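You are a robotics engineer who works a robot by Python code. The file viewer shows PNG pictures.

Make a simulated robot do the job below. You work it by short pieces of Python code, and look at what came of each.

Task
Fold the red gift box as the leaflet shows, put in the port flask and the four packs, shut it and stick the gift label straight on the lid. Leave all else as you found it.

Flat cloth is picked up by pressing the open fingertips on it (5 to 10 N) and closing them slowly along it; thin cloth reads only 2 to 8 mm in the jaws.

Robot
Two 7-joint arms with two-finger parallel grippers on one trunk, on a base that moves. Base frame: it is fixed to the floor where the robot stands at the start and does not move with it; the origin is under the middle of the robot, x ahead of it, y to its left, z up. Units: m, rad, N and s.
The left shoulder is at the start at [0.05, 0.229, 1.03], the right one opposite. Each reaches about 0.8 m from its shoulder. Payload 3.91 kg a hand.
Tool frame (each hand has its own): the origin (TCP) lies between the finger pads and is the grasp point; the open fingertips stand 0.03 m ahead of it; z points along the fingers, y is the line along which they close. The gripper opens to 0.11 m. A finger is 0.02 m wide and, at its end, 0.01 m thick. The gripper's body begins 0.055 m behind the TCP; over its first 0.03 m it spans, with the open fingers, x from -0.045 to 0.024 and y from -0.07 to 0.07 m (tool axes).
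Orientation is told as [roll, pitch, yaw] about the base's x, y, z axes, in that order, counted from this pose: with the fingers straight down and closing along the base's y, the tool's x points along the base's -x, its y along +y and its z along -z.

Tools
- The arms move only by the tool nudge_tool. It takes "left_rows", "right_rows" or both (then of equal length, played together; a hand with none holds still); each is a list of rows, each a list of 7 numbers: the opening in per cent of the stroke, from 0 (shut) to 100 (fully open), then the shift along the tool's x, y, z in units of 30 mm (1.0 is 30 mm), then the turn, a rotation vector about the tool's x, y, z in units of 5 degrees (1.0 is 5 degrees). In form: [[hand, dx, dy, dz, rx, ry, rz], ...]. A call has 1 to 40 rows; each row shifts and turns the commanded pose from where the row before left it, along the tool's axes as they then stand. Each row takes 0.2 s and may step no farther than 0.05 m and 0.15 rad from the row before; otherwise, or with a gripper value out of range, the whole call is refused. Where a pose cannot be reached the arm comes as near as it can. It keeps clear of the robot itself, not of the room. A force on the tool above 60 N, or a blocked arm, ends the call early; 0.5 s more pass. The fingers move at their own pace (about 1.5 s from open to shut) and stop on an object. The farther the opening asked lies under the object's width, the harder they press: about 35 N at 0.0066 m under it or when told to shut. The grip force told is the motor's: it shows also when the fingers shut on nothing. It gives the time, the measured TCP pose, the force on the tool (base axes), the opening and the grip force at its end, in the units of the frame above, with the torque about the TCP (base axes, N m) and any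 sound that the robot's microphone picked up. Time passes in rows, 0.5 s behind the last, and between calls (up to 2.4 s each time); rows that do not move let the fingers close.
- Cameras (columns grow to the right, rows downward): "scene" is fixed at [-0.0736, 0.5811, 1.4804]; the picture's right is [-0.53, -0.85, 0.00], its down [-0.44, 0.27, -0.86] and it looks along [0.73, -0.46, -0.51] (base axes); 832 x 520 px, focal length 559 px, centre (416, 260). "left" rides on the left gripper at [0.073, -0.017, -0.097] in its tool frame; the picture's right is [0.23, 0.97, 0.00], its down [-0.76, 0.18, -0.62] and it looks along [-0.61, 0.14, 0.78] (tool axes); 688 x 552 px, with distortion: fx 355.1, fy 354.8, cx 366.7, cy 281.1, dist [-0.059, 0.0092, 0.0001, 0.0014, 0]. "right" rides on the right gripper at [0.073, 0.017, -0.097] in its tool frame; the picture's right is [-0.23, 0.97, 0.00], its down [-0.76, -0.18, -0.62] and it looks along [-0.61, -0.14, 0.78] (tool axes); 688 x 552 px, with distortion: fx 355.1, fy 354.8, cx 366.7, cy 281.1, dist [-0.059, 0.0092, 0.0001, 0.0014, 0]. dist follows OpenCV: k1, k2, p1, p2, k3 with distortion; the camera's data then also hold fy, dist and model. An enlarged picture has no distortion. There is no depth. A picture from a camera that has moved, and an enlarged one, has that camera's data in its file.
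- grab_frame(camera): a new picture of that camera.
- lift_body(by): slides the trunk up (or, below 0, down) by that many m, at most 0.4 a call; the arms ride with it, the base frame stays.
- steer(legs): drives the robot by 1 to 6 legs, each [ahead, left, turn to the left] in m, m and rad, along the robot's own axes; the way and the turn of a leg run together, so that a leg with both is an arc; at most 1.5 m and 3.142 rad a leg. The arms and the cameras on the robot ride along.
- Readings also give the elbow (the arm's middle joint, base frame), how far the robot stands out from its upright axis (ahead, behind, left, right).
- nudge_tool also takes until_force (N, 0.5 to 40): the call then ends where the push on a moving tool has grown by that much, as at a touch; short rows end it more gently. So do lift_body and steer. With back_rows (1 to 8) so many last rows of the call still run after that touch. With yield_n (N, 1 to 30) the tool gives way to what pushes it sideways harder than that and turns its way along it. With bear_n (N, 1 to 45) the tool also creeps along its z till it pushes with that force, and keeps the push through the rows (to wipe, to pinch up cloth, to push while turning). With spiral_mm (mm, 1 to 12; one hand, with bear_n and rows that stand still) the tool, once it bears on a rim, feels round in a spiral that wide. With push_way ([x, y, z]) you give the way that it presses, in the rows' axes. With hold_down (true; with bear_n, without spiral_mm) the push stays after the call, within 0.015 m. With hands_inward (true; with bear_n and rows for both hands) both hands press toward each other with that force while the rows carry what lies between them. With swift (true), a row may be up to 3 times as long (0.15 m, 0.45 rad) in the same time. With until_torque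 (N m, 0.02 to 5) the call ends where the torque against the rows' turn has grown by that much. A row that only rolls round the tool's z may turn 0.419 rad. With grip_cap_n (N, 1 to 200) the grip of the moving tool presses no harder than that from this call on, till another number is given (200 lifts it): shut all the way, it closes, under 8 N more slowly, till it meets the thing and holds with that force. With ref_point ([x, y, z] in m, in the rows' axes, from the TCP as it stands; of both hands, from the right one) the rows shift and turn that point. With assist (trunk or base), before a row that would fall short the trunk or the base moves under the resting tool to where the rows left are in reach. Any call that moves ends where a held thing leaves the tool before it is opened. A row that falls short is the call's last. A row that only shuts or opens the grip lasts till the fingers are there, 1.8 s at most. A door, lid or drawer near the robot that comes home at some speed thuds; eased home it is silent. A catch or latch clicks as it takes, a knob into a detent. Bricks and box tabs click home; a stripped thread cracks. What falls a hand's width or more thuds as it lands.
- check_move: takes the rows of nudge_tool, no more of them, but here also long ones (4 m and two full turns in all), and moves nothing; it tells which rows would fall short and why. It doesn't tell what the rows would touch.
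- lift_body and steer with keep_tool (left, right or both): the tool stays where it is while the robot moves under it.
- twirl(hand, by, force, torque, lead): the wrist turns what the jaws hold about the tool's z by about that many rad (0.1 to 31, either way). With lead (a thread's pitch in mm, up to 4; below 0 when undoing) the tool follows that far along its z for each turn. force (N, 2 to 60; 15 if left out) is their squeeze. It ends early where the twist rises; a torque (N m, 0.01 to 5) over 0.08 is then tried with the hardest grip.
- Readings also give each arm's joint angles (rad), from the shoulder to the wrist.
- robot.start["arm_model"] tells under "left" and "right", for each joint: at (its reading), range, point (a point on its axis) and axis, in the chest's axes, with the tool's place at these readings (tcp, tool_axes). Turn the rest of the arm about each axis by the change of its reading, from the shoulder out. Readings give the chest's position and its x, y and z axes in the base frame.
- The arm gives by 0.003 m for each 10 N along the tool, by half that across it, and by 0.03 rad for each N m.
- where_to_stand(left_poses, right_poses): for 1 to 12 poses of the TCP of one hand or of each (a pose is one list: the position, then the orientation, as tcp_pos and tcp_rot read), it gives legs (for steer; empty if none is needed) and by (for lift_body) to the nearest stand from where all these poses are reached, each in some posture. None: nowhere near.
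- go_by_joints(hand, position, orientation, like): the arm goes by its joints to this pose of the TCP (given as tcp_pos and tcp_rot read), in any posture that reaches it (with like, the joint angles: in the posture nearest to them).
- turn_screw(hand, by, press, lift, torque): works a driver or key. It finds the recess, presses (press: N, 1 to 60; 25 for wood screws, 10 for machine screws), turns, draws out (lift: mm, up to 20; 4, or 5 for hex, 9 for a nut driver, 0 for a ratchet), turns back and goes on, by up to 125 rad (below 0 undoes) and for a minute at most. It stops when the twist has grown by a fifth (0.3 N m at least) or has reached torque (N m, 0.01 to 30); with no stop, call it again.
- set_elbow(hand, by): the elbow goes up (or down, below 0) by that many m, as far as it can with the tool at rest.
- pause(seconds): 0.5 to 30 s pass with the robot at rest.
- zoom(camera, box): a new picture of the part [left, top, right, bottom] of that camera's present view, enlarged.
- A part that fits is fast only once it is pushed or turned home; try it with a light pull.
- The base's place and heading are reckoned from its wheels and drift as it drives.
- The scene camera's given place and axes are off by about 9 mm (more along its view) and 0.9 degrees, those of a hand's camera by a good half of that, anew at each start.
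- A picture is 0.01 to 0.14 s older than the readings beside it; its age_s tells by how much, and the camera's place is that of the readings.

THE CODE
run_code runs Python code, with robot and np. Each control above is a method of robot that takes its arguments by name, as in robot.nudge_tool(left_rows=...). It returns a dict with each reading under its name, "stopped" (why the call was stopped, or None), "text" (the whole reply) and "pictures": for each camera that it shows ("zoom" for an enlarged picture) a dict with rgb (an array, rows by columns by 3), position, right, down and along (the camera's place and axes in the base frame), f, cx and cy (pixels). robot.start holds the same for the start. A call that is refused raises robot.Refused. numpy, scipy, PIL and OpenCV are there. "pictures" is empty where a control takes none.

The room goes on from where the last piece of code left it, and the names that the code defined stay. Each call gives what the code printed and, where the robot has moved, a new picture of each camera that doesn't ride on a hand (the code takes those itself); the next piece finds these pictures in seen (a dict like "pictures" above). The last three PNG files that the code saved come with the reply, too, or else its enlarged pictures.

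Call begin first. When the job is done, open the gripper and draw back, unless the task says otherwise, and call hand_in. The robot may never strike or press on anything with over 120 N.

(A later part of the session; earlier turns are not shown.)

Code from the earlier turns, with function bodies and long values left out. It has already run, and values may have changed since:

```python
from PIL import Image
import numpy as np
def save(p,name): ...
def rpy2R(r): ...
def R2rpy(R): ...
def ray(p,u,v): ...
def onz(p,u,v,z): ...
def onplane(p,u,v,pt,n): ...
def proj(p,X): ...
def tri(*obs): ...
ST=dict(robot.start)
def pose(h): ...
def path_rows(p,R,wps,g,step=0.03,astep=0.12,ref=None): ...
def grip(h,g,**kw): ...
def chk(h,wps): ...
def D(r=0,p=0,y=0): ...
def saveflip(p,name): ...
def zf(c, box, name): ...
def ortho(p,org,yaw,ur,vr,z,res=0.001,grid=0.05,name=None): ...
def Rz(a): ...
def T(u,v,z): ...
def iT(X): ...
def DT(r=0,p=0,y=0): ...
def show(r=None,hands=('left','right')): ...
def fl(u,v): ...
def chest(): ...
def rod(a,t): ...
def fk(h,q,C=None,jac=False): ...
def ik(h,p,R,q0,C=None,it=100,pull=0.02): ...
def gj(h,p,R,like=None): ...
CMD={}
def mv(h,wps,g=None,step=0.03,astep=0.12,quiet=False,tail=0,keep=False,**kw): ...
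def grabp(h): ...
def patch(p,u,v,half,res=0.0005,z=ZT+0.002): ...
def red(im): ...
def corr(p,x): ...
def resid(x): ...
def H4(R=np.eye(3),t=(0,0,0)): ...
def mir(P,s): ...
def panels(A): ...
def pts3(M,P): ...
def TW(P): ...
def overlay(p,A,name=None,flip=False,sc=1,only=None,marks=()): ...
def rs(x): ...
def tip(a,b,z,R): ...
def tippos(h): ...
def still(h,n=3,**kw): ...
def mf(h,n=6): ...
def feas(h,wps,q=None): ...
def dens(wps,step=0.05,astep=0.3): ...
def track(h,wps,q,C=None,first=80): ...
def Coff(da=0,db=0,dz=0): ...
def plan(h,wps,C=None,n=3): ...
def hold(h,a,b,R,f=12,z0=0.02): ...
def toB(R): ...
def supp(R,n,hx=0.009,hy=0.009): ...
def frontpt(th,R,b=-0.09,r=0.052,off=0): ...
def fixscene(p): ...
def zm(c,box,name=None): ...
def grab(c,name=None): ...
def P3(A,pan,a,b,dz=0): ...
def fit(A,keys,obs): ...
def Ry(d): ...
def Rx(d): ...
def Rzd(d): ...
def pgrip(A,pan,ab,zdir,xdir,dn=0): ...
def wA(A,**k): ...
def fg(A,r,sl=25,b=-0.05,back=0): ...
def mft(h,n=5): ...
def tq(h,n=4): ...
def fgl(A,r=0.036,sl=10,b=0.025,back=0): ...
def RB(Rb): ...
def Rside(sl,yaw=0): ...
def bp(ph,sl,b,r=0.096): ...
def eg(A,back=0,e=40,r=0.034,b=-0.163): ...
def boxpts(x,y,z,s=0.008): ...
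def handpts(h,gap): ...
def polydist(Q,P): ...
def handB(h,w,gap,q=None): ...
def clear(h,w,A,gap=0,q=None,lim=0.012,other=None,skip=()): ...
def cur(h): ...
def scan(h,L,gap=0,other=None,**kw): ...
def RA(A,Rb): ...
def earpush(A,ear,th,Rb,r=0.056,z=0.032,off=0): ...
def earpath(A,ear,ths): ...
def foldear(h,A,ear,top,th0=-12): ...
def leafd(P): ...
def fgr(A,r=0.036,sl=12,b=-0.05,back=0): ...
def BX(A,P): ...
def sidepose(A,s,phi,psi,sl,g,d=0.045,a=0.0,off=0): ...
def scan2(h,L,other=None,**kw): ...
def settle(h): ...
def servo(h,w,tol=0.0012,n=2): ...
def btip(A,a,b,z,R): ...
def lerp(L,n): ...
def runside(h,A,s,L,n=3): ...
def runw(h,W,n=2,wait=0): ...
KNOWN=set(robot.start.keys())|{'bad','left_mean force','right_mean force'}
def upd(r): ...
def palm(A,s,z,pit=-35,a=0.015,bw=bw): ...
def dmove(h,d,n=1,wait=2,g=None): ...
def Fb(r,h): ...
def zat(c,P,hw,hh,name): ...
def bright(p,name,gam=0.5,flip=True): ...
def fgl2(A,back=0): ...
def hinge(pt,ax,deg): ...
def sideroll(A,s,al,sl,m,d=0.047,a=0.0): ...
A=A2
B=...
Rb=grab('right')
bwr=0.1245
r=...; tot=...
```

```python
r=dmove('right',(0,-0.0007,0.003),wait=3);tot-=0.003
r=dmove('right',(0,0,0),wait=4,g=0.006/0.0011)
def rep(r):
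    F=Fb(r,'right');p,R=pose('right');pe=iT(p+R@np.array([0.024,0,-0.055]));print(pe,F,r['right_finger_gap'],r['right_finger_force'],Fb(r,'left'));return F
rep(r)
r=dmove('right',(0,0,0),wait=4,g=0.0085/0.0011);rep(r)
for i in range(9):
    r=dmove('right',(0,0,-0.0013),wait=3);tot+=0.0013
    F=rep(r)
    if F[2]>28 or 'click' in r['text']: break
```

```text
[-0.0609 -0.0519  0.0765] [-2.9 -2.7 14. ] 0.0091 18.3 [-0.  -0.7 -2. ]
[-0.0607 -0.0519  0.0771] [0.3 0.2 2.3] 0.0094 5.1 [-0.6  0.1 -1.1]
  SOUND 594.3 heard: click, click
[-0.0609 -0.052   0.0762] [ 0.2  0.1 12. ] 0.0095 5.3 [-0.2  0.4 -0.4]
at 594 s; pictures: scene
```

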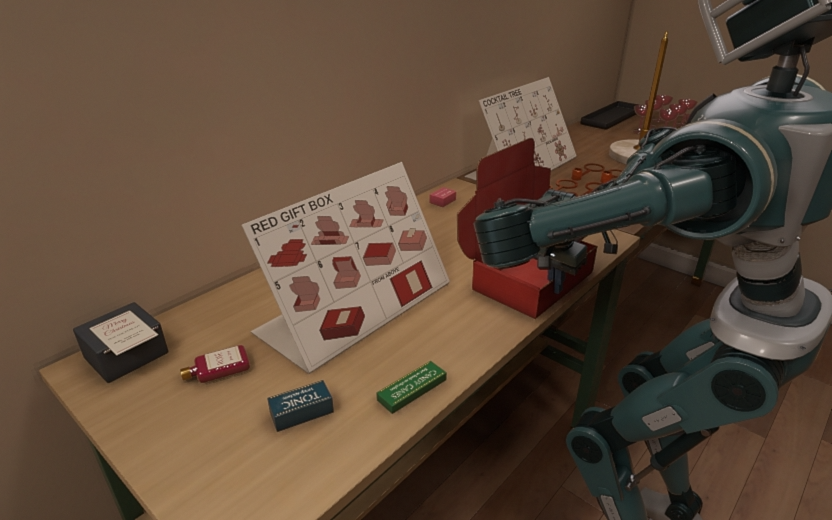

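```python
print(r['text'])
grip('right',0.014/0.0011)
r=dmove('right',(0,0,0.012),n=4);CMD['right']=None
A.update(Sr=90,Rr=90,Ir=90,EBr=90,EFr=90)
grip('right',0.03/0.0011)
mv('right',[palm(A,-1,0.04,-35,0.02,bwr),palm(A,-1,0.035,-10,0.005,bwr),palm(A,-1,0.03,0,0.0,bwr-0.0015)],step=0.008,astep=0.08,tail=2)
za=zf('right',[270,380,490,552],'z0.png');bright(za,'z0.png')
mv('right',[palm(A,-1,0.10,0,0.0,bwr),btip(A,0,-0.26,0.13,RA(A,D(0,0,0)))],quiet=True)
grip('left',25)
mv('left',[fgl2(A,0.07)],step=0.015,quiet=True)
mv('left',[btip(A,-0.03,-0.02,0.10,RA(A,D(0,0,-90))),btip(A,-0.03,-0.035,0.055,RA(A,Rx(-15)@D(0,0,-90)))],g=45,quiet=True,tail=4)
La=grab('left');overlay(La,A,'l.png',flip=True,only=['Sr','Rr','Ir','F','B'])
z=zat('left',BX(A,(-0.045,-0.12,0.003)),55,44,'z1.png');bright(z,'z1.png')
```

```text
time_s: 594.3
left_tcp_pos: [0.6187, -0.2034, 0.8286]
left_tcp_rot: [0.007, -0.203, -1.296]
left_force: [-0.2, -0.2, -1.2]
left_mean force: [-0.34, 0.31, -0.37]
left_torque: [0.07, -0.07, -0.02]
left_finger_gap: 0.0026
left_finger_force: 35.2
left_joint angles: [1.285, 0.972, -1.789, 2.309, 1.169, -1.152, -0.176]
left_elbow: [0.4655, 0.0894, 1.0872]
right_tcp_pos: [0.755, -0.3564, 0.8045]
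right_tcp_rot: [0.007, -0.602, 0.275]
right_force: [0.2, -0.5, 10.9]
right_mean force: [0.21, 0.13, 11.96]
right_torque: [-0.13, 0.4, -0.16]
right_finger_gap: 0.0095
right_finger_force: 5.3
right_joint angles: [1.061, 0.394, -1.733, 2.028, 0.393, -1.559, 1.73]
right_elbow: [0.7541, -0.6643, 1.0003]
right joints allow a turn about the tool's z of: [2.269, -5.585]
trunk travel left (down, up): [-0.366, 0.137]
robot x, y, heading: [0.3716, -0.4304, 0.271]
stands out: [0.415, 0.295, 0.537, 0.388]
chest position: [0.3713, -0.4301, 1.146]
chest axes: [[0.9636, 0.2675, 0.0007], [-0.2675, 0.9636, -0.0001], [-0.0007, -0.0001, 1.0]]
heard: click, click
t 595.3 stopped: None
  right p [-0.0101 -0.0519  0.0451] rpy [  0.6 -33.9  -0.5] F [ 0.1 -0.   1.5] T [0.02 0.12 0.02] gap 0.0133 gf 0.1
t 597.4 stopped: None
  right p [-0.0096 -0.0538  0.0502] rpy [  0.1 -35.1   0.1] F [ 0.5  0.2 -0.2] T [-0.01 -0.04  0.03] gap 0.0306 gf 0.1
t 600.1 stopped: None
  right p [-0.011  -0.0461  0.0599] rpy [0.3 0.3 0.1] F [ 1.4 -1.1 -0.2] T [ 0.02 -0.03 -0.03] gap 0.0306 gf 0.0
t 602.9 stopped: None
  left p [-0.0983  0.1329  0.0685] rpy [  0.2 -11.9 -90.3] F [-0.5  0.1  0.2] T [ 0.01  0.03 -0.01] gap 0.0276 gf 0.1
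at 607 s; pictures: scene, z0.png, l.png, z1.png
```

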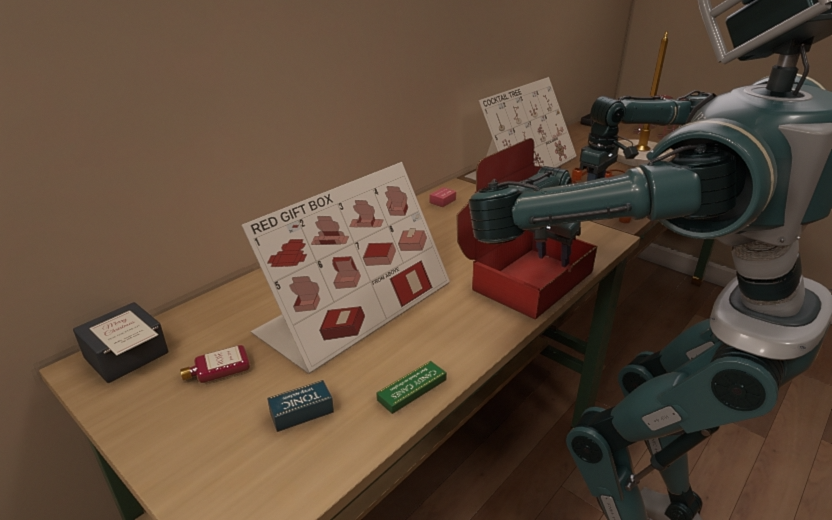

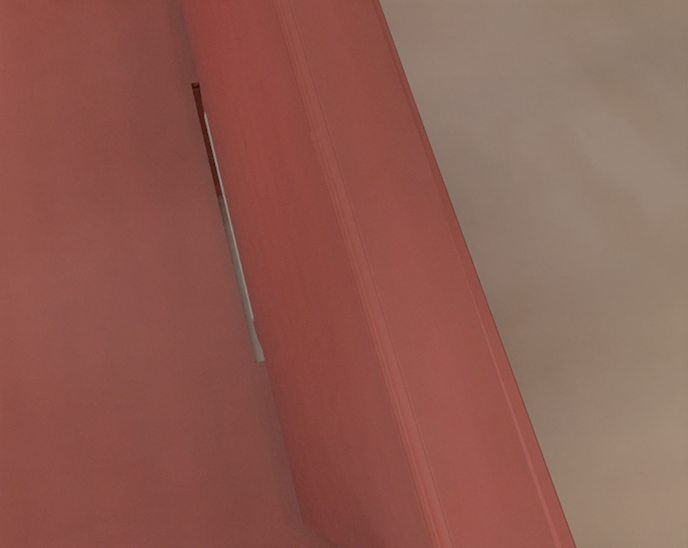

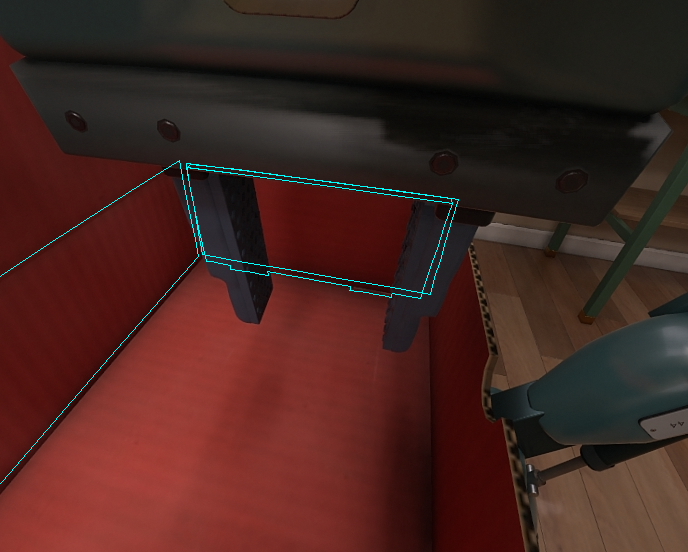

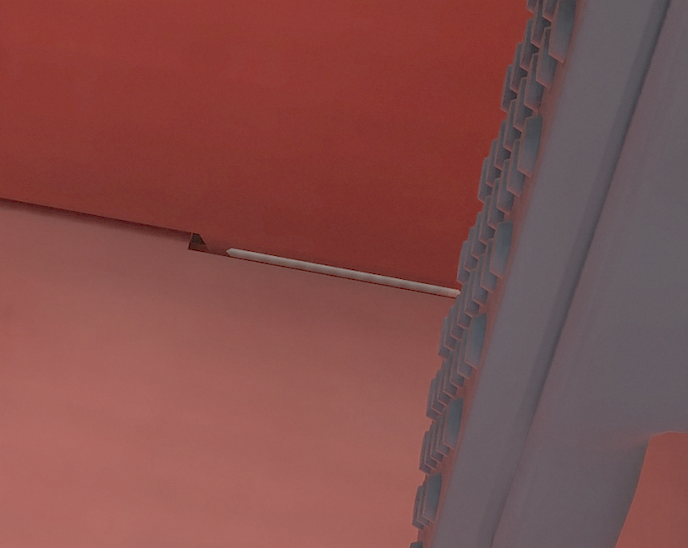

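```python
mv('left',[btip(A,-0.03,-0.02,0.10,RA(A,D(0,0,-90))),btip(A,-0.005,0.1245,0.11,RA(A,D(0,-5,0)))],g=28,quiet=True)
servo('left',palm(A,1,0.10,-5,0.0,0.1245))
La=grab('left');overlay(La,A,'l0.png',flip=True,only=['Sl','Rl','Il','F','B'])
mv('left',[palm(A,1,0.03,0,0.0,0.123)],step=0.012,keep=True,tail=2)
za=zf('left',[190,380,410,552],'z0.png');bright(za,'z0.png')
mv('left',[palm(A,1,0.036,-35,0.02,0.1245)],step=0.008,astep=0.08,keep=True,tail=1)
grip('left',0.0135/0.0011);print(mft('left'))
```

```text
t 614.2 stopped: None
  left p [-0.014   0.1977  0.0614] rpy [-0.1  0.2  0.1] F [-0.5  0.6 -0.5] T [-0.03  0.02 -0.01] gap 0.0304 gf 0.0
t 616.3 stopped: None
  left p [-0.0095  0.199   0.0619] rpy [ -0.1 -34.8   0.2] F [-0.8  0.   0.1] T [ 0.02 -0.02  0.  ] gap 0.0304 gf 0.2
t 616.9 stopped: None
  left p [-0.0093  0.1991  0.062 ] rpy [ -0.1 -34.9   0.2] F [-0.  -0.1  0.5] T [-0.02  0.01  0.  ] gap 0.0136 gf 0.1
(array([-0.1,  0.4, -0.1]), array([0.  , 0.01, 0.  ]))
at 618 s; pictures: scene, l0.png, z0.png
```

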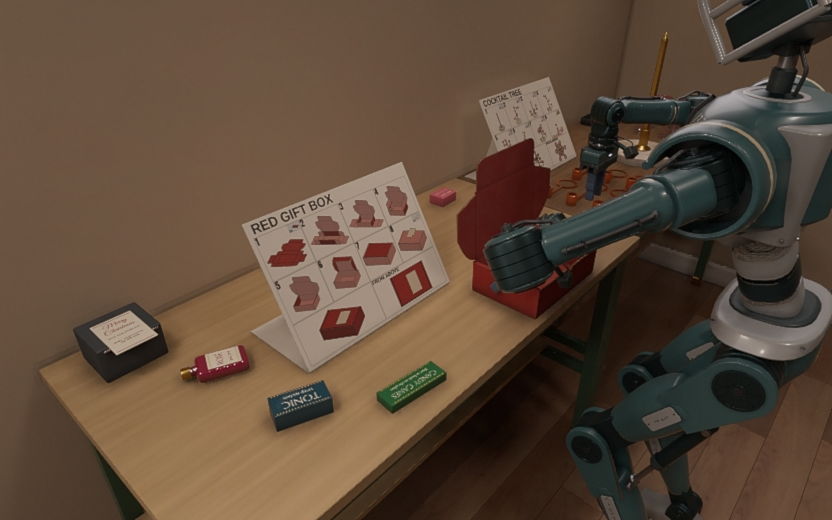

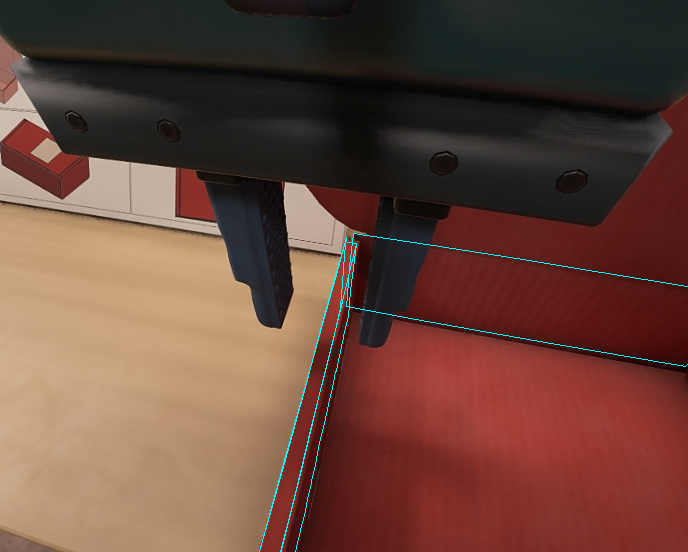

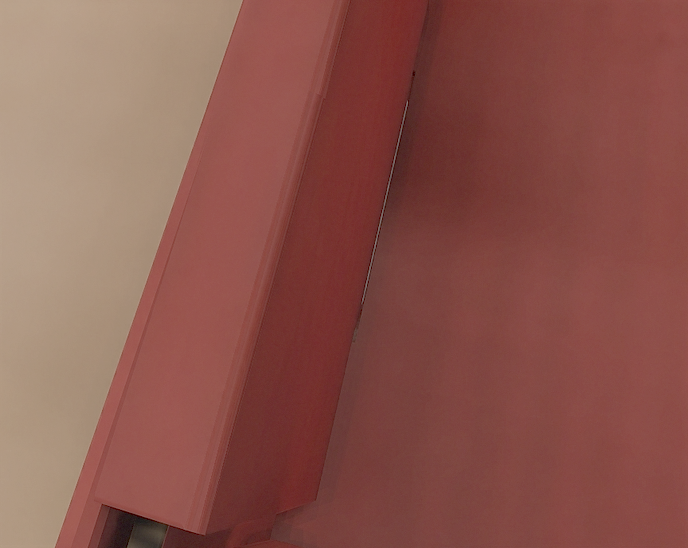

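```python
def rep(r,h='left'):
    F=Fb(r,h);p,R=pose(h);pe=iT(p+R@np.array([0.024,0,-0.055]));print(pe,F,r[h+'_finger_gap'],r[h+'_finger_force']);return F
r=mv('left',[palm(A,1,0.012,-35,0.02,0.1245)],step=0.002,keep=True,until_force=4);rep(r)
r=dmove('left',(0,0,0),wait=4,g=0.006/0.0011);rep(r)
r=dmove('left',(0,0,0),wait=4,g=0.0085/0.0011);rep(r)
tot=0
for i in range(12):
    r=dmove('left',(0,0,-0.0013),wait=3);tot+=0.0013
    F=rep(r)
    if F[2]>26 or 'click' in r['text']: break
```

```text
t 620.6 stopped: stopped in row 11 (left hand): the force on the tool changed by as much as was asked; the commanded pose now lies on the row's line, as far along as the tool got
  left p [-0.0094  0.2019  0.0446] rpy [ -0.2 -34.7   0.1] F [0.6 0.  3. ] T [ 0.01  0.08 -0.03] gap 0.0136 gf 0.1
  ## stopped in row 11 (left hand): the force on the tool changed by as much as was asked; the commanded pose now lies on the row's line, as far along as the tool got
[-0.0605  0.202   0.0761] [0.6 0.  3. ] 0.0136 0.1
[-0.0598  0.1997  0.0771] [ 0.9 -0.   2.9] 0.009 23.0
[-0.0599  0.1996  0.0771] [1.2 0.1 3.8] 0.009 22.6
[-0.0598  0.1996  0.0771] [-2.5  1.3  6.6] 0.009 22.4
[-0.0598  0.1996  0.0771] [-1.   0.  10.7] 0.009 22.5
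[-0.0598  0.1996  0.0771] [-1.2  0.7 12.7] 0.009 22.6
[-0.0598  0.1995  0.0771] [-3.6  2.5 15.2] 0.009 22.9
[-0.0598  0.1994  0.0771] [-3.2  2.9 17.8] 0.009 22.0
[-0.0598  0.1992  0.077 ] [-3.7  3.3 20.1] 0.009 22.5
[-0.0598  0.1991  0.0768] [-4.2  3.8 24.4] 0.009 23.1
[-0.0598  0.199   0.0767] [-5.   4.1 26.1] 0.009 22.5
at 630 s; pictures: scene
```

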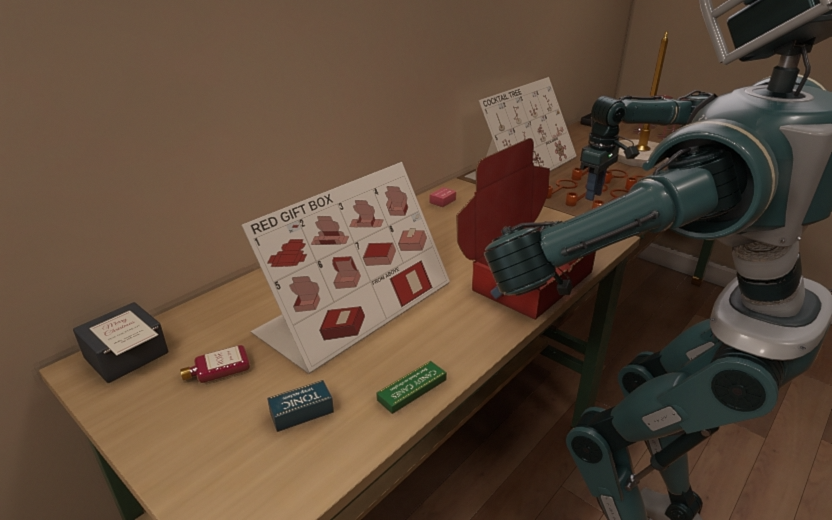

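```python
r=dmove('left',(0,0,0.004),wait=3);tot-=0.004;rep(r)
r=dmove('left',(0,0,0),wait=4,g=0.0125/0.0011);rep(r)
r=dmove('left',(0,0,0),wait=4,g=0.0086/0.0011);rep(r)
for i in range(7):
    if 'click' in r['text']: break
    r=dmove('left',(0,0,-0.0013),wait=3);tot+=0.0013
    F=rep(r)
    if F[2]>27: break
zm('scene',[500,255,580,325],'z2.png');
```

```text
[-0.0598  0.1994  0.0767] [-2.8  2.  18.4] 0.009 22.7
[-0.0607  0.2009  0.0763] [-0.1 -0.2  0. ] 0.0122 0.1
[-0.0606  0.2011  0.0763] [-0.2 -0.2  0.2] 0.0098 4.1
[-0.0612  0.2008  0.0734] [-1.4  2.1 14.9] 0.0099 4.5
[-0.0611  0.2007  0.0733] [-1.1  2.8 16.1] 0.0099 5.2
[-0.0611  0.2006  0.0731] [-1.3  2.8 18.1] 0.0099 4.7
[-0.0615  0.2     0.0739] [-3.   3.  20.8] 0.0099 4.3
[-0.0614  0.1998  0.0737] [-5.7  3.7 23.3] 0.0096 5.1
[-0.0614  0.1996  0.0736] [-4.4  4.8 25.8] 0.0096 4.8
[-0.0589  0.1988  0.0739] [-4.3  5.6 28.4] 0.0096 5.2
at 641 s; pictures: scene, z2.png
```

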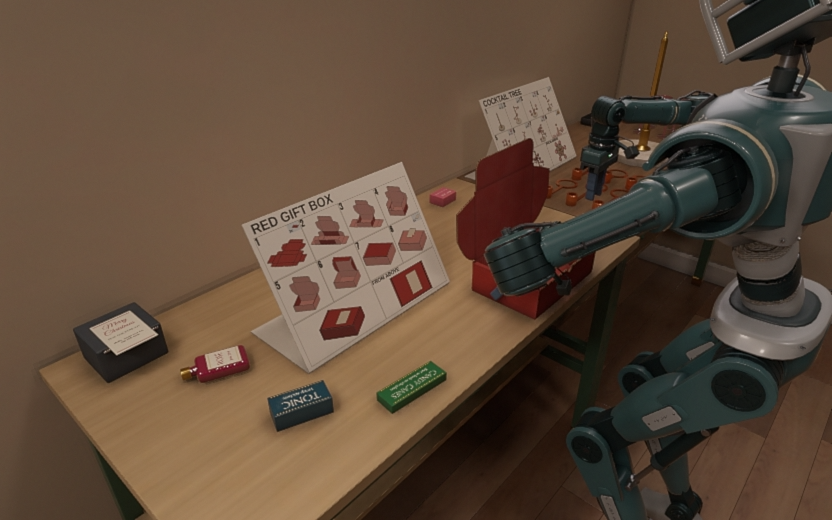

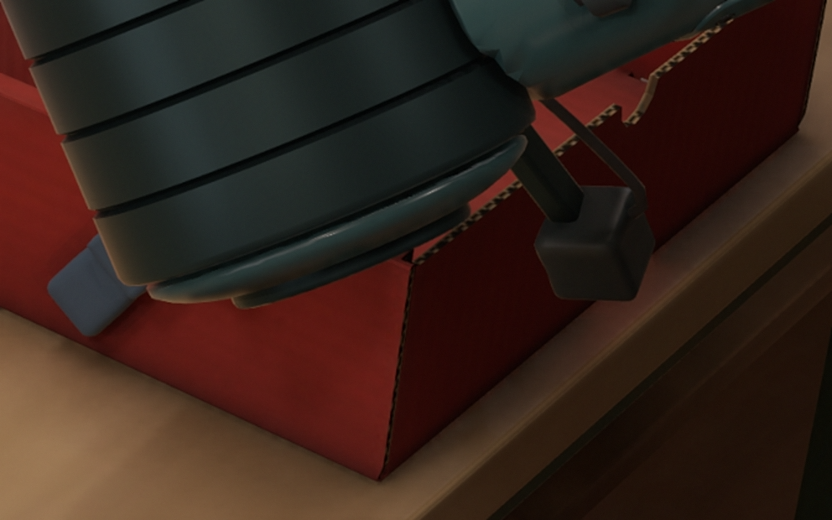

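```python
r=dmove('left',(0,0,0.010),n=4);rep(r)
grip('left',0.03/0.0011);CMD['left']=None
mv('left',[palm(A,1,0.04,-35,0.02,0.1245),palm(A,1,0.03,0,0.0,0.123)],step=0.008,astep=0.08,tail=2)
za=zf('left',[250,385,400,505],'z0.png');bright(za,'z0.png')
mv('left',[palm(A,1,0.10,0,0.0,0.123),btip(A,-0.02,0.2,0.13,RA(A,D(0,0,0)))],quiet=True)
mv('right',[palm(A,-1,0.10,0,0.0,0.123)],g=0.03/0.0011,quiet=True)
servo('right',palm(A,-1,0.10,0,0.0,0.123))
mv('right',[palm(A,-1,0.03,0,0.0,0.123)],step=0.012,keep=True,tail=2)
zb=zf('right',[260,385,410,505],'z1.png');bright(zb,'z1.png')
mv('right',[palm(A,-1,0.11,0,0.0,0.123)],quiet=True)
```

```text
[-0.0589  0.1993  0.0744] [-1.5  2.6  8.5] 0.0095 4.6
t 643.2 stopped: None
  left p [-0.0094  0.2001  0.0426] rpy [ -0.3 -34.1  -0. ] F [-0.5 -1.2  4.5] T [0.01 0.18 0.02] gap 0.0297 gf 0.1
t 645.9 stopped: None
  left p [-0.0121  0.1979  0.0566] rpy [ 0.3 -0.8 -0. ] F [-0.1  0.9  0.2] T [ 0.01 -0.01  0.02] gap 0.0297 gf 0.0
t 653.5 stopped: None
  right p [-0.0128 -0.0477  0.0603] rpy [-0.1 -0.1 -0. ] F [-0.6  0.7  1.4] T [0.01 0.02 0.01] gap 0.0306 gf 0.0
at 655 s; pictures: scene, z0.png, z1.png
```

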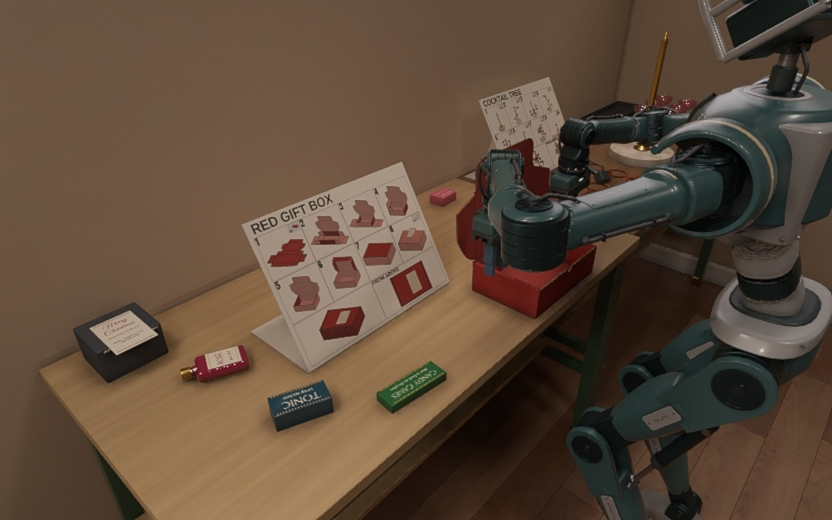

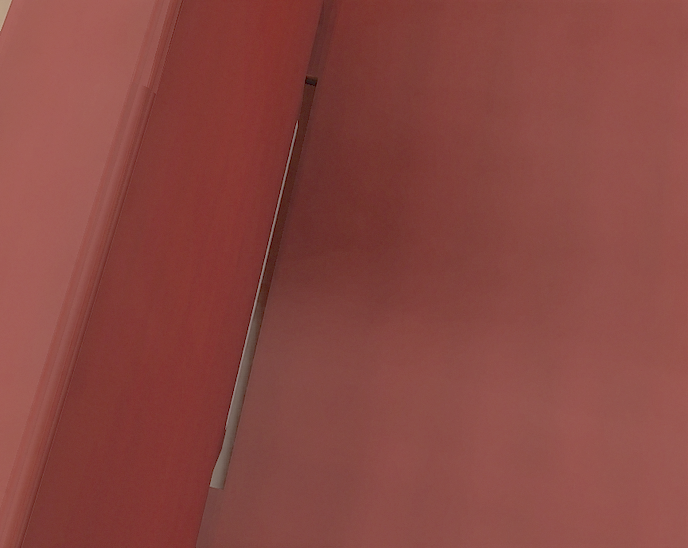

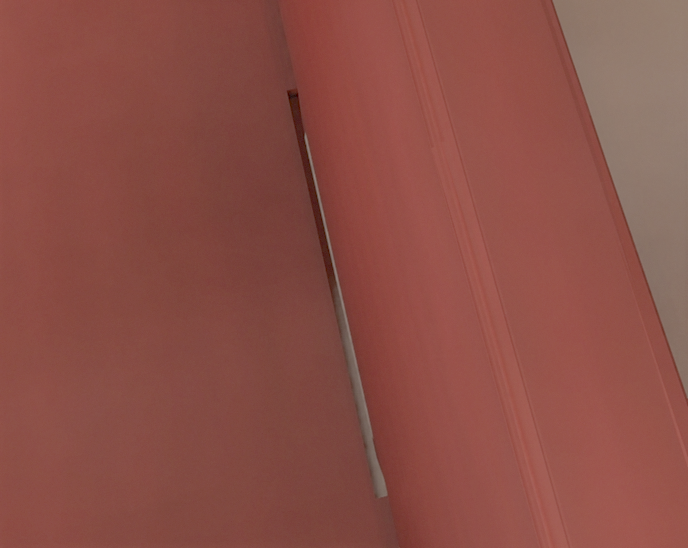

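```python
print([k for k in ST if k not in KNOWN])
mv('right',[btip(A,-0.05,-0.10,0.12,RA(A,D(0,0,60))),fgr(A,back=0.07)],g=25,quiet=True)
servo('right',fgr(A,back=0.07))
mv('right',[fgr(A)],step=0.015,quiet=True,keep=True)
grip('right',0)
mv('right',[fgr(wA(A,z=0.03))],step=0.01,keep=True)
r=upd(robot.pause(seconds=6))
mv('left',[palm(wA(A,z=0.03),1,0.11,0,0.0,0.123)],quiet=True)
mv('left',[palm(wA(A,z=0.03),1,0.035,0,0.0,0.123)],step=0.012,tail=2)
za=zf('left',[250,365,400,485],'z0.png');bright(za,'z0.png')
mv('left',[palm(wA(A,z=0.03),1,0.11,0,0.0,0.123),btip(A,-0.02,0.2,0.15,RA(A,D(0,0,0)))],quiet=True)
z=zat('right',BX(A,(-0.045,0.12,0.033)),60,48,'z1.png');bright(z,'z1.png')
A2=wA(A,b=0.03,a=-0.005)
mv('right',[fgr(wA(A2,z=0.03)),fgr(A2)],step=0.008,keep=True);A=A2
grip('right',25)
mv('right',[fgr(A,back=0.07),btip(A,-0.04,-0.1,0.12,RA(A,D(0,0,40))),palm(A,-1,0.10,0,0.0,0.123)],g=27.5,quiet=True)
servo('right',palm(A,-1,0.10,0,0.0,0.123))
mv('right',[palm(A,-1,0.03,0,0.0,0.123)],step=0.012,keep=True,tail=2)
zb=zf('right',[260,385,410,505],'z2.png');bright(zb,'z2.png')
mv('right',[palm(A,-1,0.11,0,0.0,0.123)],quiet=True)
```

```text
["left joints allow a turn about the tool's z of", "right joints allow a turn about the tool's z of", 'right hand out of reach, approached as far as the arm can', 'stopped in row 12 (left hand)', 'left_still pressing with', 'left hand out of reach, approached as far as the arm can', 'stopped in row 11 (left hand)', 'stopped in row 8 (right hand)', 'heard']
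t 662.5 stopped: None
  right p [-0.0976  0.0175  0.0679] rpy [ -0.3 -12.1  90.1] F [-0.5 -0.6  0.5] T [ 0.05 -0.06 -0.04] gap 0.0027 gf 35.2
t 663.5 stopped: None
  right p [-0.0967  0.0174  0.0992] rpy [  0.  -12.   90.1] F [-0.7 -0.3 -0.3] T [-0.01  0.11 -0.01] gap 0.0025 gf 34.5
t 672.5 stopped: None
  left p [-0.0138  0.1968  0.0964] rpy [-0.3 -0.1  0.1] F [0.2 0.7 0.7] T [ 0.    0.   -0.01] gap 0.0297 gf 0.0
t 676.6 stopped: None
  right p [-0.0883 -0.0266  0.0701] rpy [ -0.7 -12.1  90.2] F [-1.4  0.3  1.6] T [-0.04 -0.14  0.03] gap 0.0025 gf 34.8
t 677.3 stopped: None
  right p [-0.089  -0.0276  0.0679] rpy [ -0.2 -11.7  90.2] F [-0.6  0.2 -1. ] T [-0.01  0.01 -0.03] gap 0.0277 gf 0.0
t 684.4 stopped: None
  right p [-0.0066 -0.0911  0.0571] rpy [ 0.  -0.1 -0.1] F [-0.8  0.1 -0.7] T [ 0.01 -0.   -0.03] gap 0.0307 gf 0.0
at 685 s; pictures: scene, z0.png, z1.png, z2.png
```

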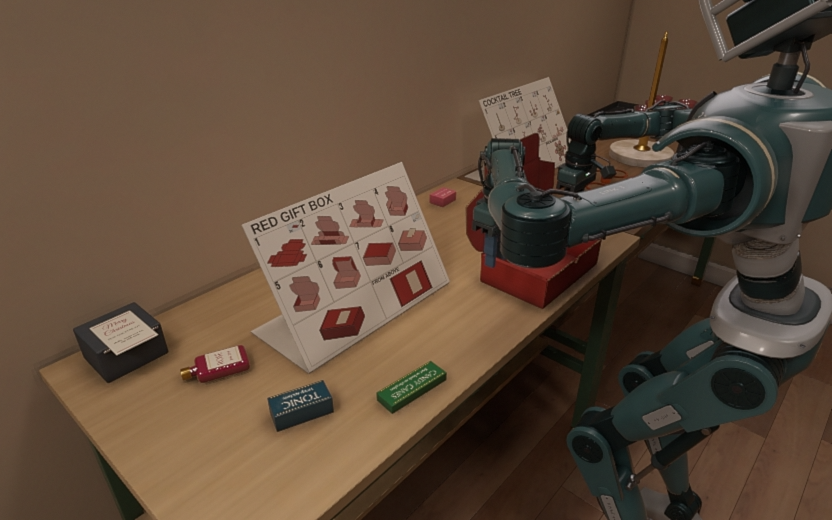

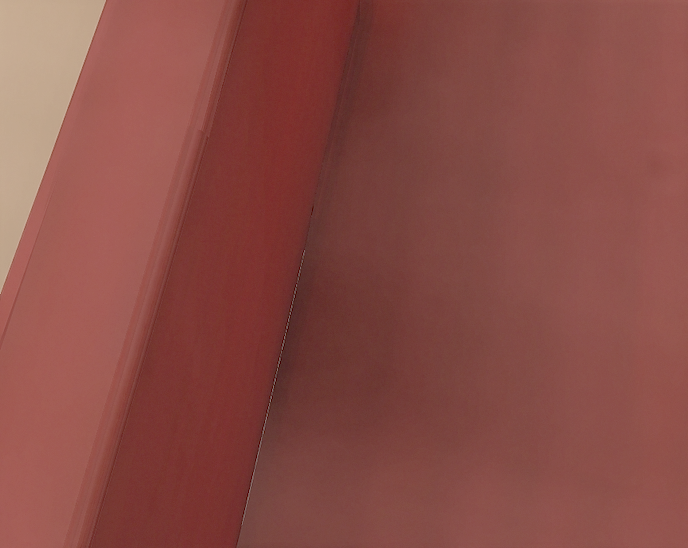

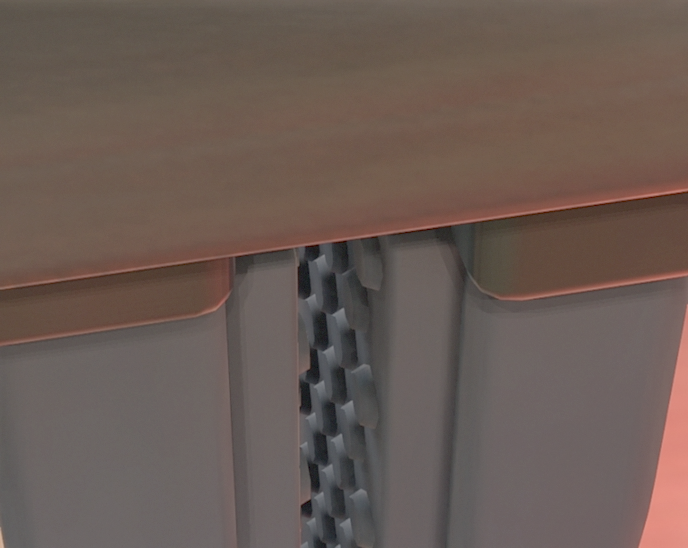

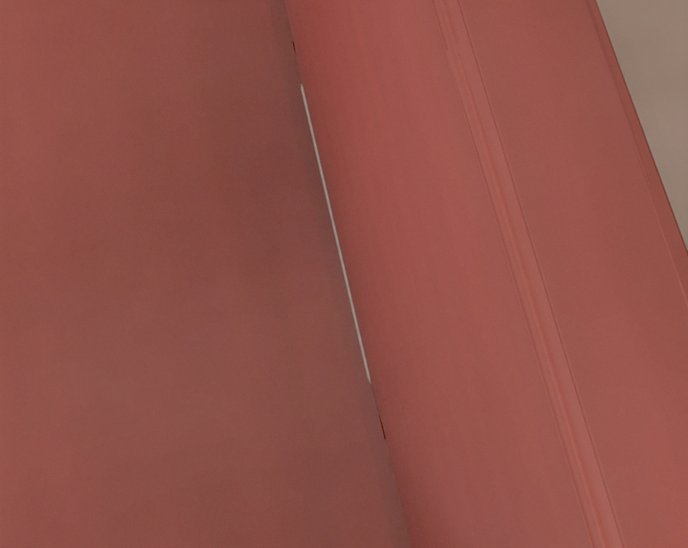

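```python
def tabview(h,s):
    sg=1 if h=='right' else -1
    mv(h,[btip(A,-0.02,0.0,0.11,RA(A,D(0,0,90*sg)))],g=100,quiet=True)
    mv(h,[btip(A,-0.012,0.03*sg,0.095,RA(A,Rx(12*sg)@D(0,0,90*sg)))],quiet=True,tail=4)
    P=grab(h);ims=[]
    for a in(-0.045,0.045):
        z=zat(h,BX(A,(a,0.12*s,0.003)),50,40,'t.png');ims.append((255*(np.asarray(z['rgb'])/255.)**0.5).astype(np.uint8)[::-1,::-1][150:400])
    mv(h,[btip(A,-0.02,0.0,0.12,RA(A,D(0,0,90*sg))),btip(A,-0.03,-0.22*sg,0.13,RA(A,D(0,0,0)))],quiet=True)
    return np.hstack(ims),P
i1,P1_=tabview('right',1);i2,P2_=tabview('left',-1)
Image.fromarray(np.vstack([i1,i2])).save('tabs.png');overlay(P1_,A,'r.png',flip=True,only=['Sl','Rl','Il','F','B']);overlay(P2_,A,'l.png',flip=True,only=['Sr','Rr','Ir','F','B']);
```

```text
at 702 s; pictures: scene, tabs.png, r.png, l.png
```

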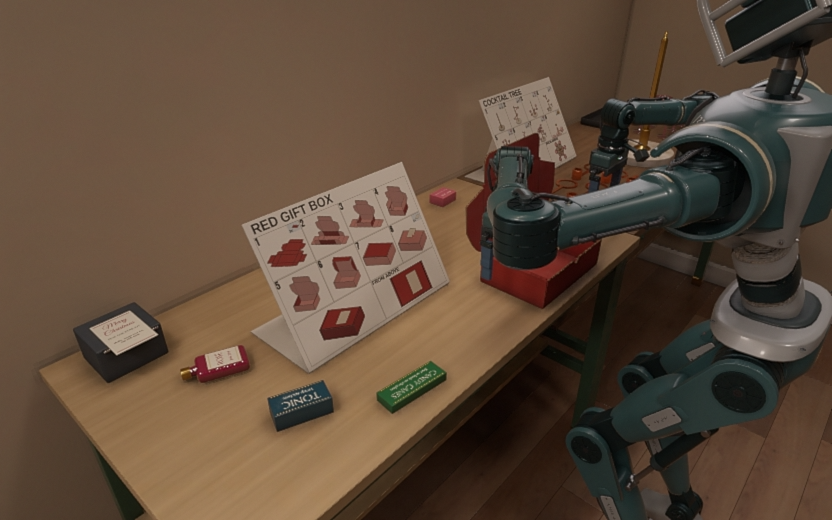

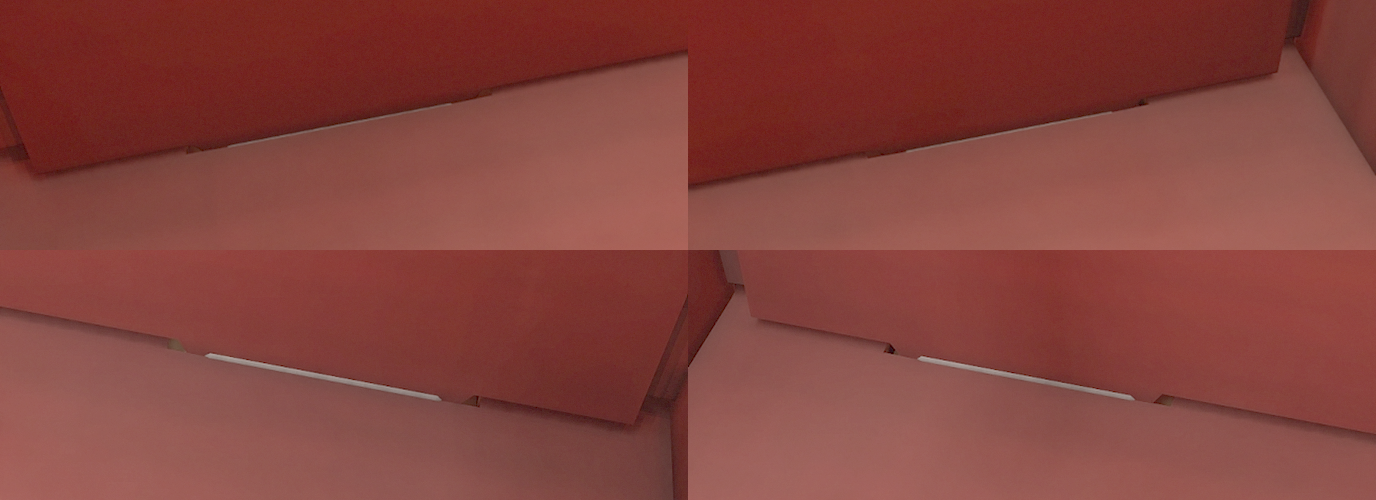

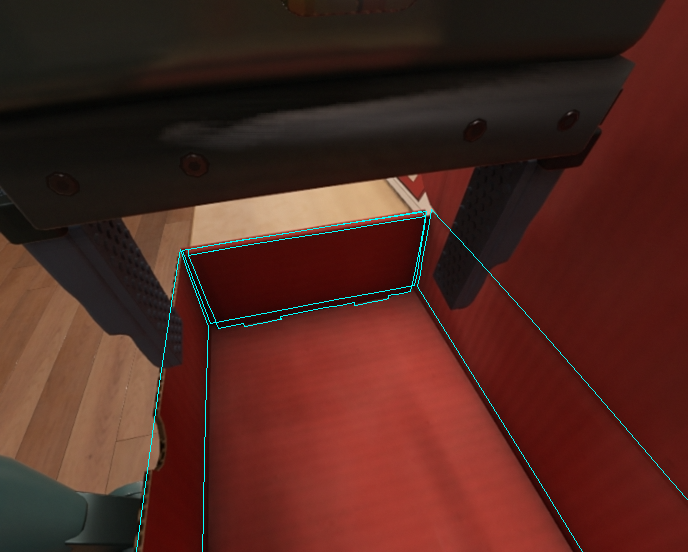

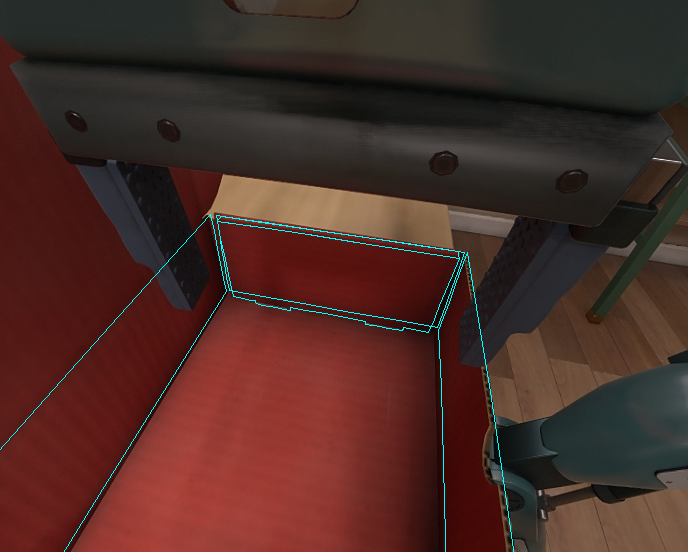

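```python
mv('right',[palm(A,-1,0.10,0,0.0,0.1245)],g=27.5,quiet=True)
servo('right',palm(A,-1,0.10,0,0.0,0.1245))
mv('right',[palm(A,-1,0.04,0,0.0,0.1245),palm(A,-1,0.036,-35,0.02,0.1245)],step=0.01,astep=0.08,keep=True,quiet=True,tail=1)
grip('right',0.0135/0.0011)
r=mv('right',[palm(A,-1,0.012,-35,0.02,0.1245)],step=0.002,keep=True,until_force=4);rep(r,'right')
r=dmove('right',(0,0,0),wait=4,g=0.009/0.0011);rep(r,'right')
for i in range(14):
    r=dmove('right',(0,0,-0.0013),wait=3)
    F=rep(r,'right')
    if F[2]>26: break
r=dmove('right',(0,0,0.010),n=4);rep(r,'right')
grip('right',0.03/0.0011);CMD['right']=None
mv('right',[palm(A,-1,0.04,-35,0.02,0.1245),palm(A,-1,0.05,0,0.0,0.1245),palm(A,-1,0.11,0,0.0,0.1245),btip(A,-0.03,-0.22,0.13,RA(A,D(0,0,0)))],step=0.012,astep=0.1,quiet=True)
i2,P2_=tabview('left',-1)
Image.fromarray(np.vstack([i1,i2])).save('tabs.png')
```

```text
t 709.0 stopped: None
  right p [-0.0033 -0.0968  0.0599] rpy [  0.3 -35.1  -0. ] F [-0.2  0.9 -0.3] T [ 0.04  0.01 -0.01] gap 0.0131 gf 0.4
  SOUND 711.6 heard: click, click, click, click
t 711.6 stopped: stopped in row 11 (right hand): the force on the tool changed by as much as was asked; the commanded pose now lies on the row's line, as far along as the tool got
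  right p [-0.0018 -0.0963  0.0452] rpy [  0.3 -34.9  -0.1] F [0.4 0.4 1.6] T [0.05 0.14 0.02] gap 0.0133 gf 0.1
  ## heard: click, click, click, click | stopped in row 11 (right hand): the force on the tool changed by as much as was asked; the commanded pose now lies on the row's line, as far along as the tool got
[-0.053  -0.0966  0.0766] [0.4 0.4 1.6] 0.0133 0.1
  SOUND 713.0 heard: click, click
[-0.0529 -0.0971  0.0769] [-0.2  0.5  1. ] 0.0093 3.1
[-0.0529 -0.0971  0.0768] [-0.1  0.1  2.4] 0.0093 3.5
[-0.0529 -0.0971  0.0767] [-0.8 -0.5  4.9] 0.0093 3.5
[-0.0528 -0.097   0.0763] [-0.8 -1.1  7.9] 0.0094 3.6
[-0.0539 -0.0973  0.0755] [-4.1 -1.9 10.4] 0.0094 3.9
[-0.0538 -0.0972  0.075 ] [-3.5 -2.4 12.8] 0.0094 4.0
[-0.0546 -0.0965  0.0752] [-3.9 -2.4 13.7] 0.0094 4.0
[-0.0546 -0.0963  0.0747] [-3.6 -3.1 17.1] 0.0094 3.6
[-0.0536 -0.0962  0.0757] [-3.8 -3.1 18.4] 0.0094 4.2
[-0.0537 -0.096   0.0754] [-3.9 -3.6 20.2] 0.0096 4.3
[-0.0536 -0.0961  0.0753] [-2.  -2.7 22.1] 0.0096 4.1
[-0.0544 -0.097   0.0736] [-2.2 -3.2 24.7] 0.0096 4.5
[-0.0544 -0.0967  0.0737] [-1.9 -3.8 29.3] 0.0096 3.6
[-0.0537 -0.0969  0.0746] [-2.  -0.7  5.3] 0.0096 3.9
t 726.7 stopped: None
  right p [-0.0025 -0.096   0.0454] rpy [  0.2 -34.4   0.2] F [0.4 0.9 2.8] T [ 0.    0.15 -0.03] gap 0.0293 gf 0.0
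at 740 s; pictures: scene, t.png, tabs.png
```

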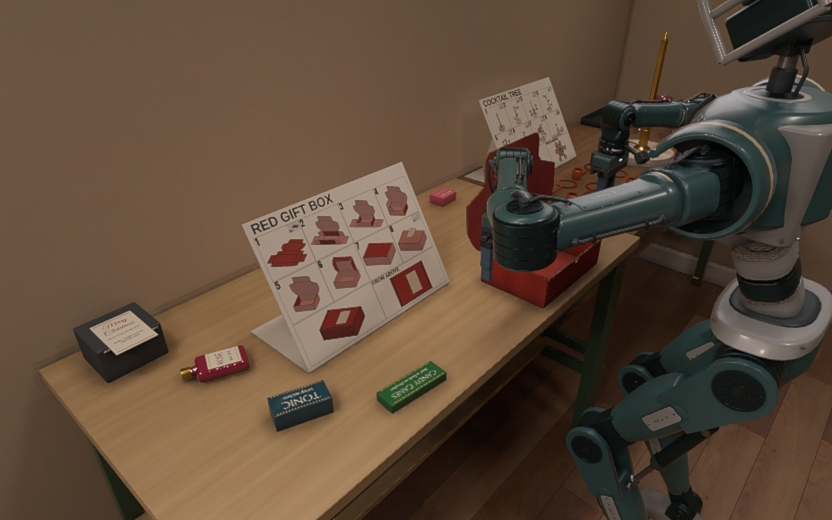

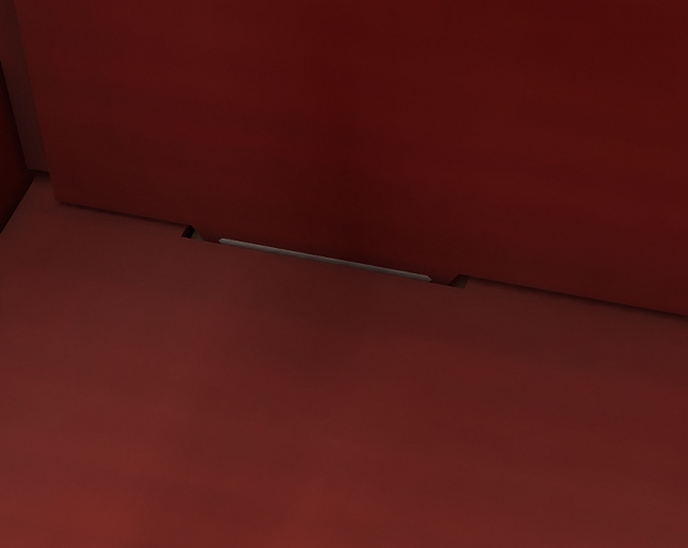

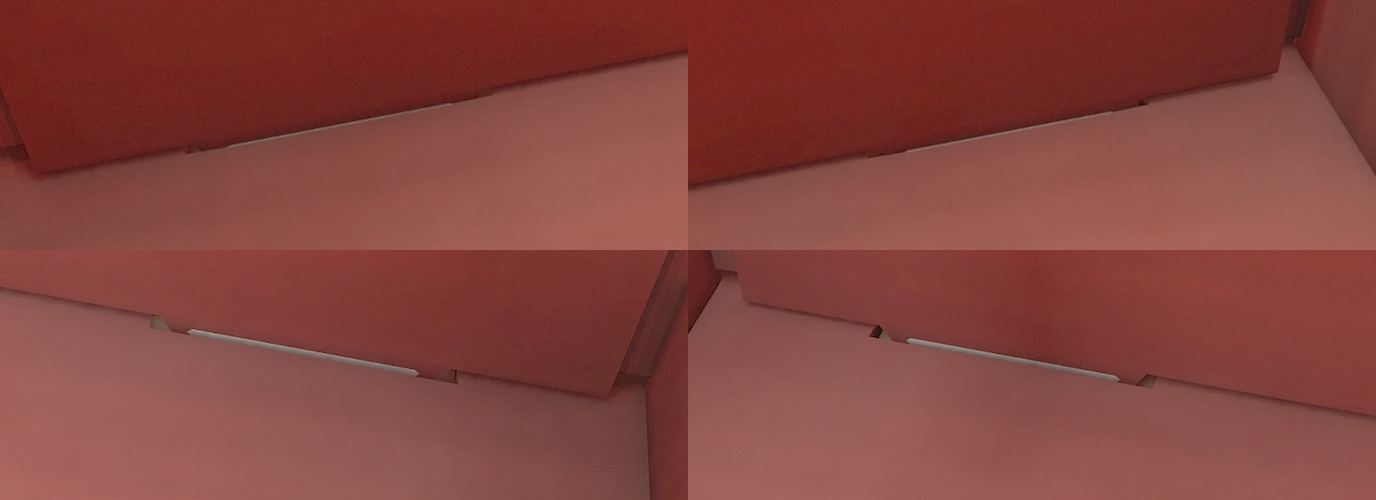

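```python
mv('left',[btip(A,-0.06,0.25,0.15,RA(A,D(0,0,0)))],quiet=True)
W=[tip(0.10,-0.27,0.16,DT(0,-25,10)),tip(0.26,-0.24,0.16,DT(0,-40,25))]
scan('right',[(w,A) for w in dens([pose('right')]+W)],gap=0.11)
mv('right',W,g=100,tail=3)
Ra=grab('right','r.png')
mv('right',[tip(0.25,-0.17,0.15,DT(0,-45,55))],tail=3)
Rb=grab('right','r2.png')
```

```text
e0.000 m0.34 [-0.036 -0.191  0.123] []
  e0.000 m0.37 [-0.002 -0.211  0.132] []
  e0.000 m0.40 [ 0.032 -0.231  0.141] []
  e0.000 m0.45 [ 0.066 -0.25   0.15 ] []
  e0.000 m0.51 [ 0.1  -0.27  0.16] []
  e0.000 m0.63 [ 0.14  -0.263  0.16 ] []
  e0.000 m0.77 [ 0.18  -0.255  0.16 ] []
  e0.000 m0.92 [ 0.22  -0.248  0.16 ] []
  e0.000 m1.08 [ 0.26 -0.24  0.16] []
t 744.0 stopped: None
  right p [ 0.2427 -0.2471  0.1837] rpy [  0.  -40.   24.9] F [ 0.9  0.2 -0.2] T [-0.03 -0.    0.01] gap 0.1099 gf 0.0
t 745.6 stopped: None
  right p [ 0.2368 -0.1893  0.1723] rpy [ -0.3 -45.1  55.2] F [0.7 0.2 0.3] T [-0.03  0.02  0.  ] gap 0.1099 gf 0.1
at 746 s; pictures: scene, r.png, r2.png
```

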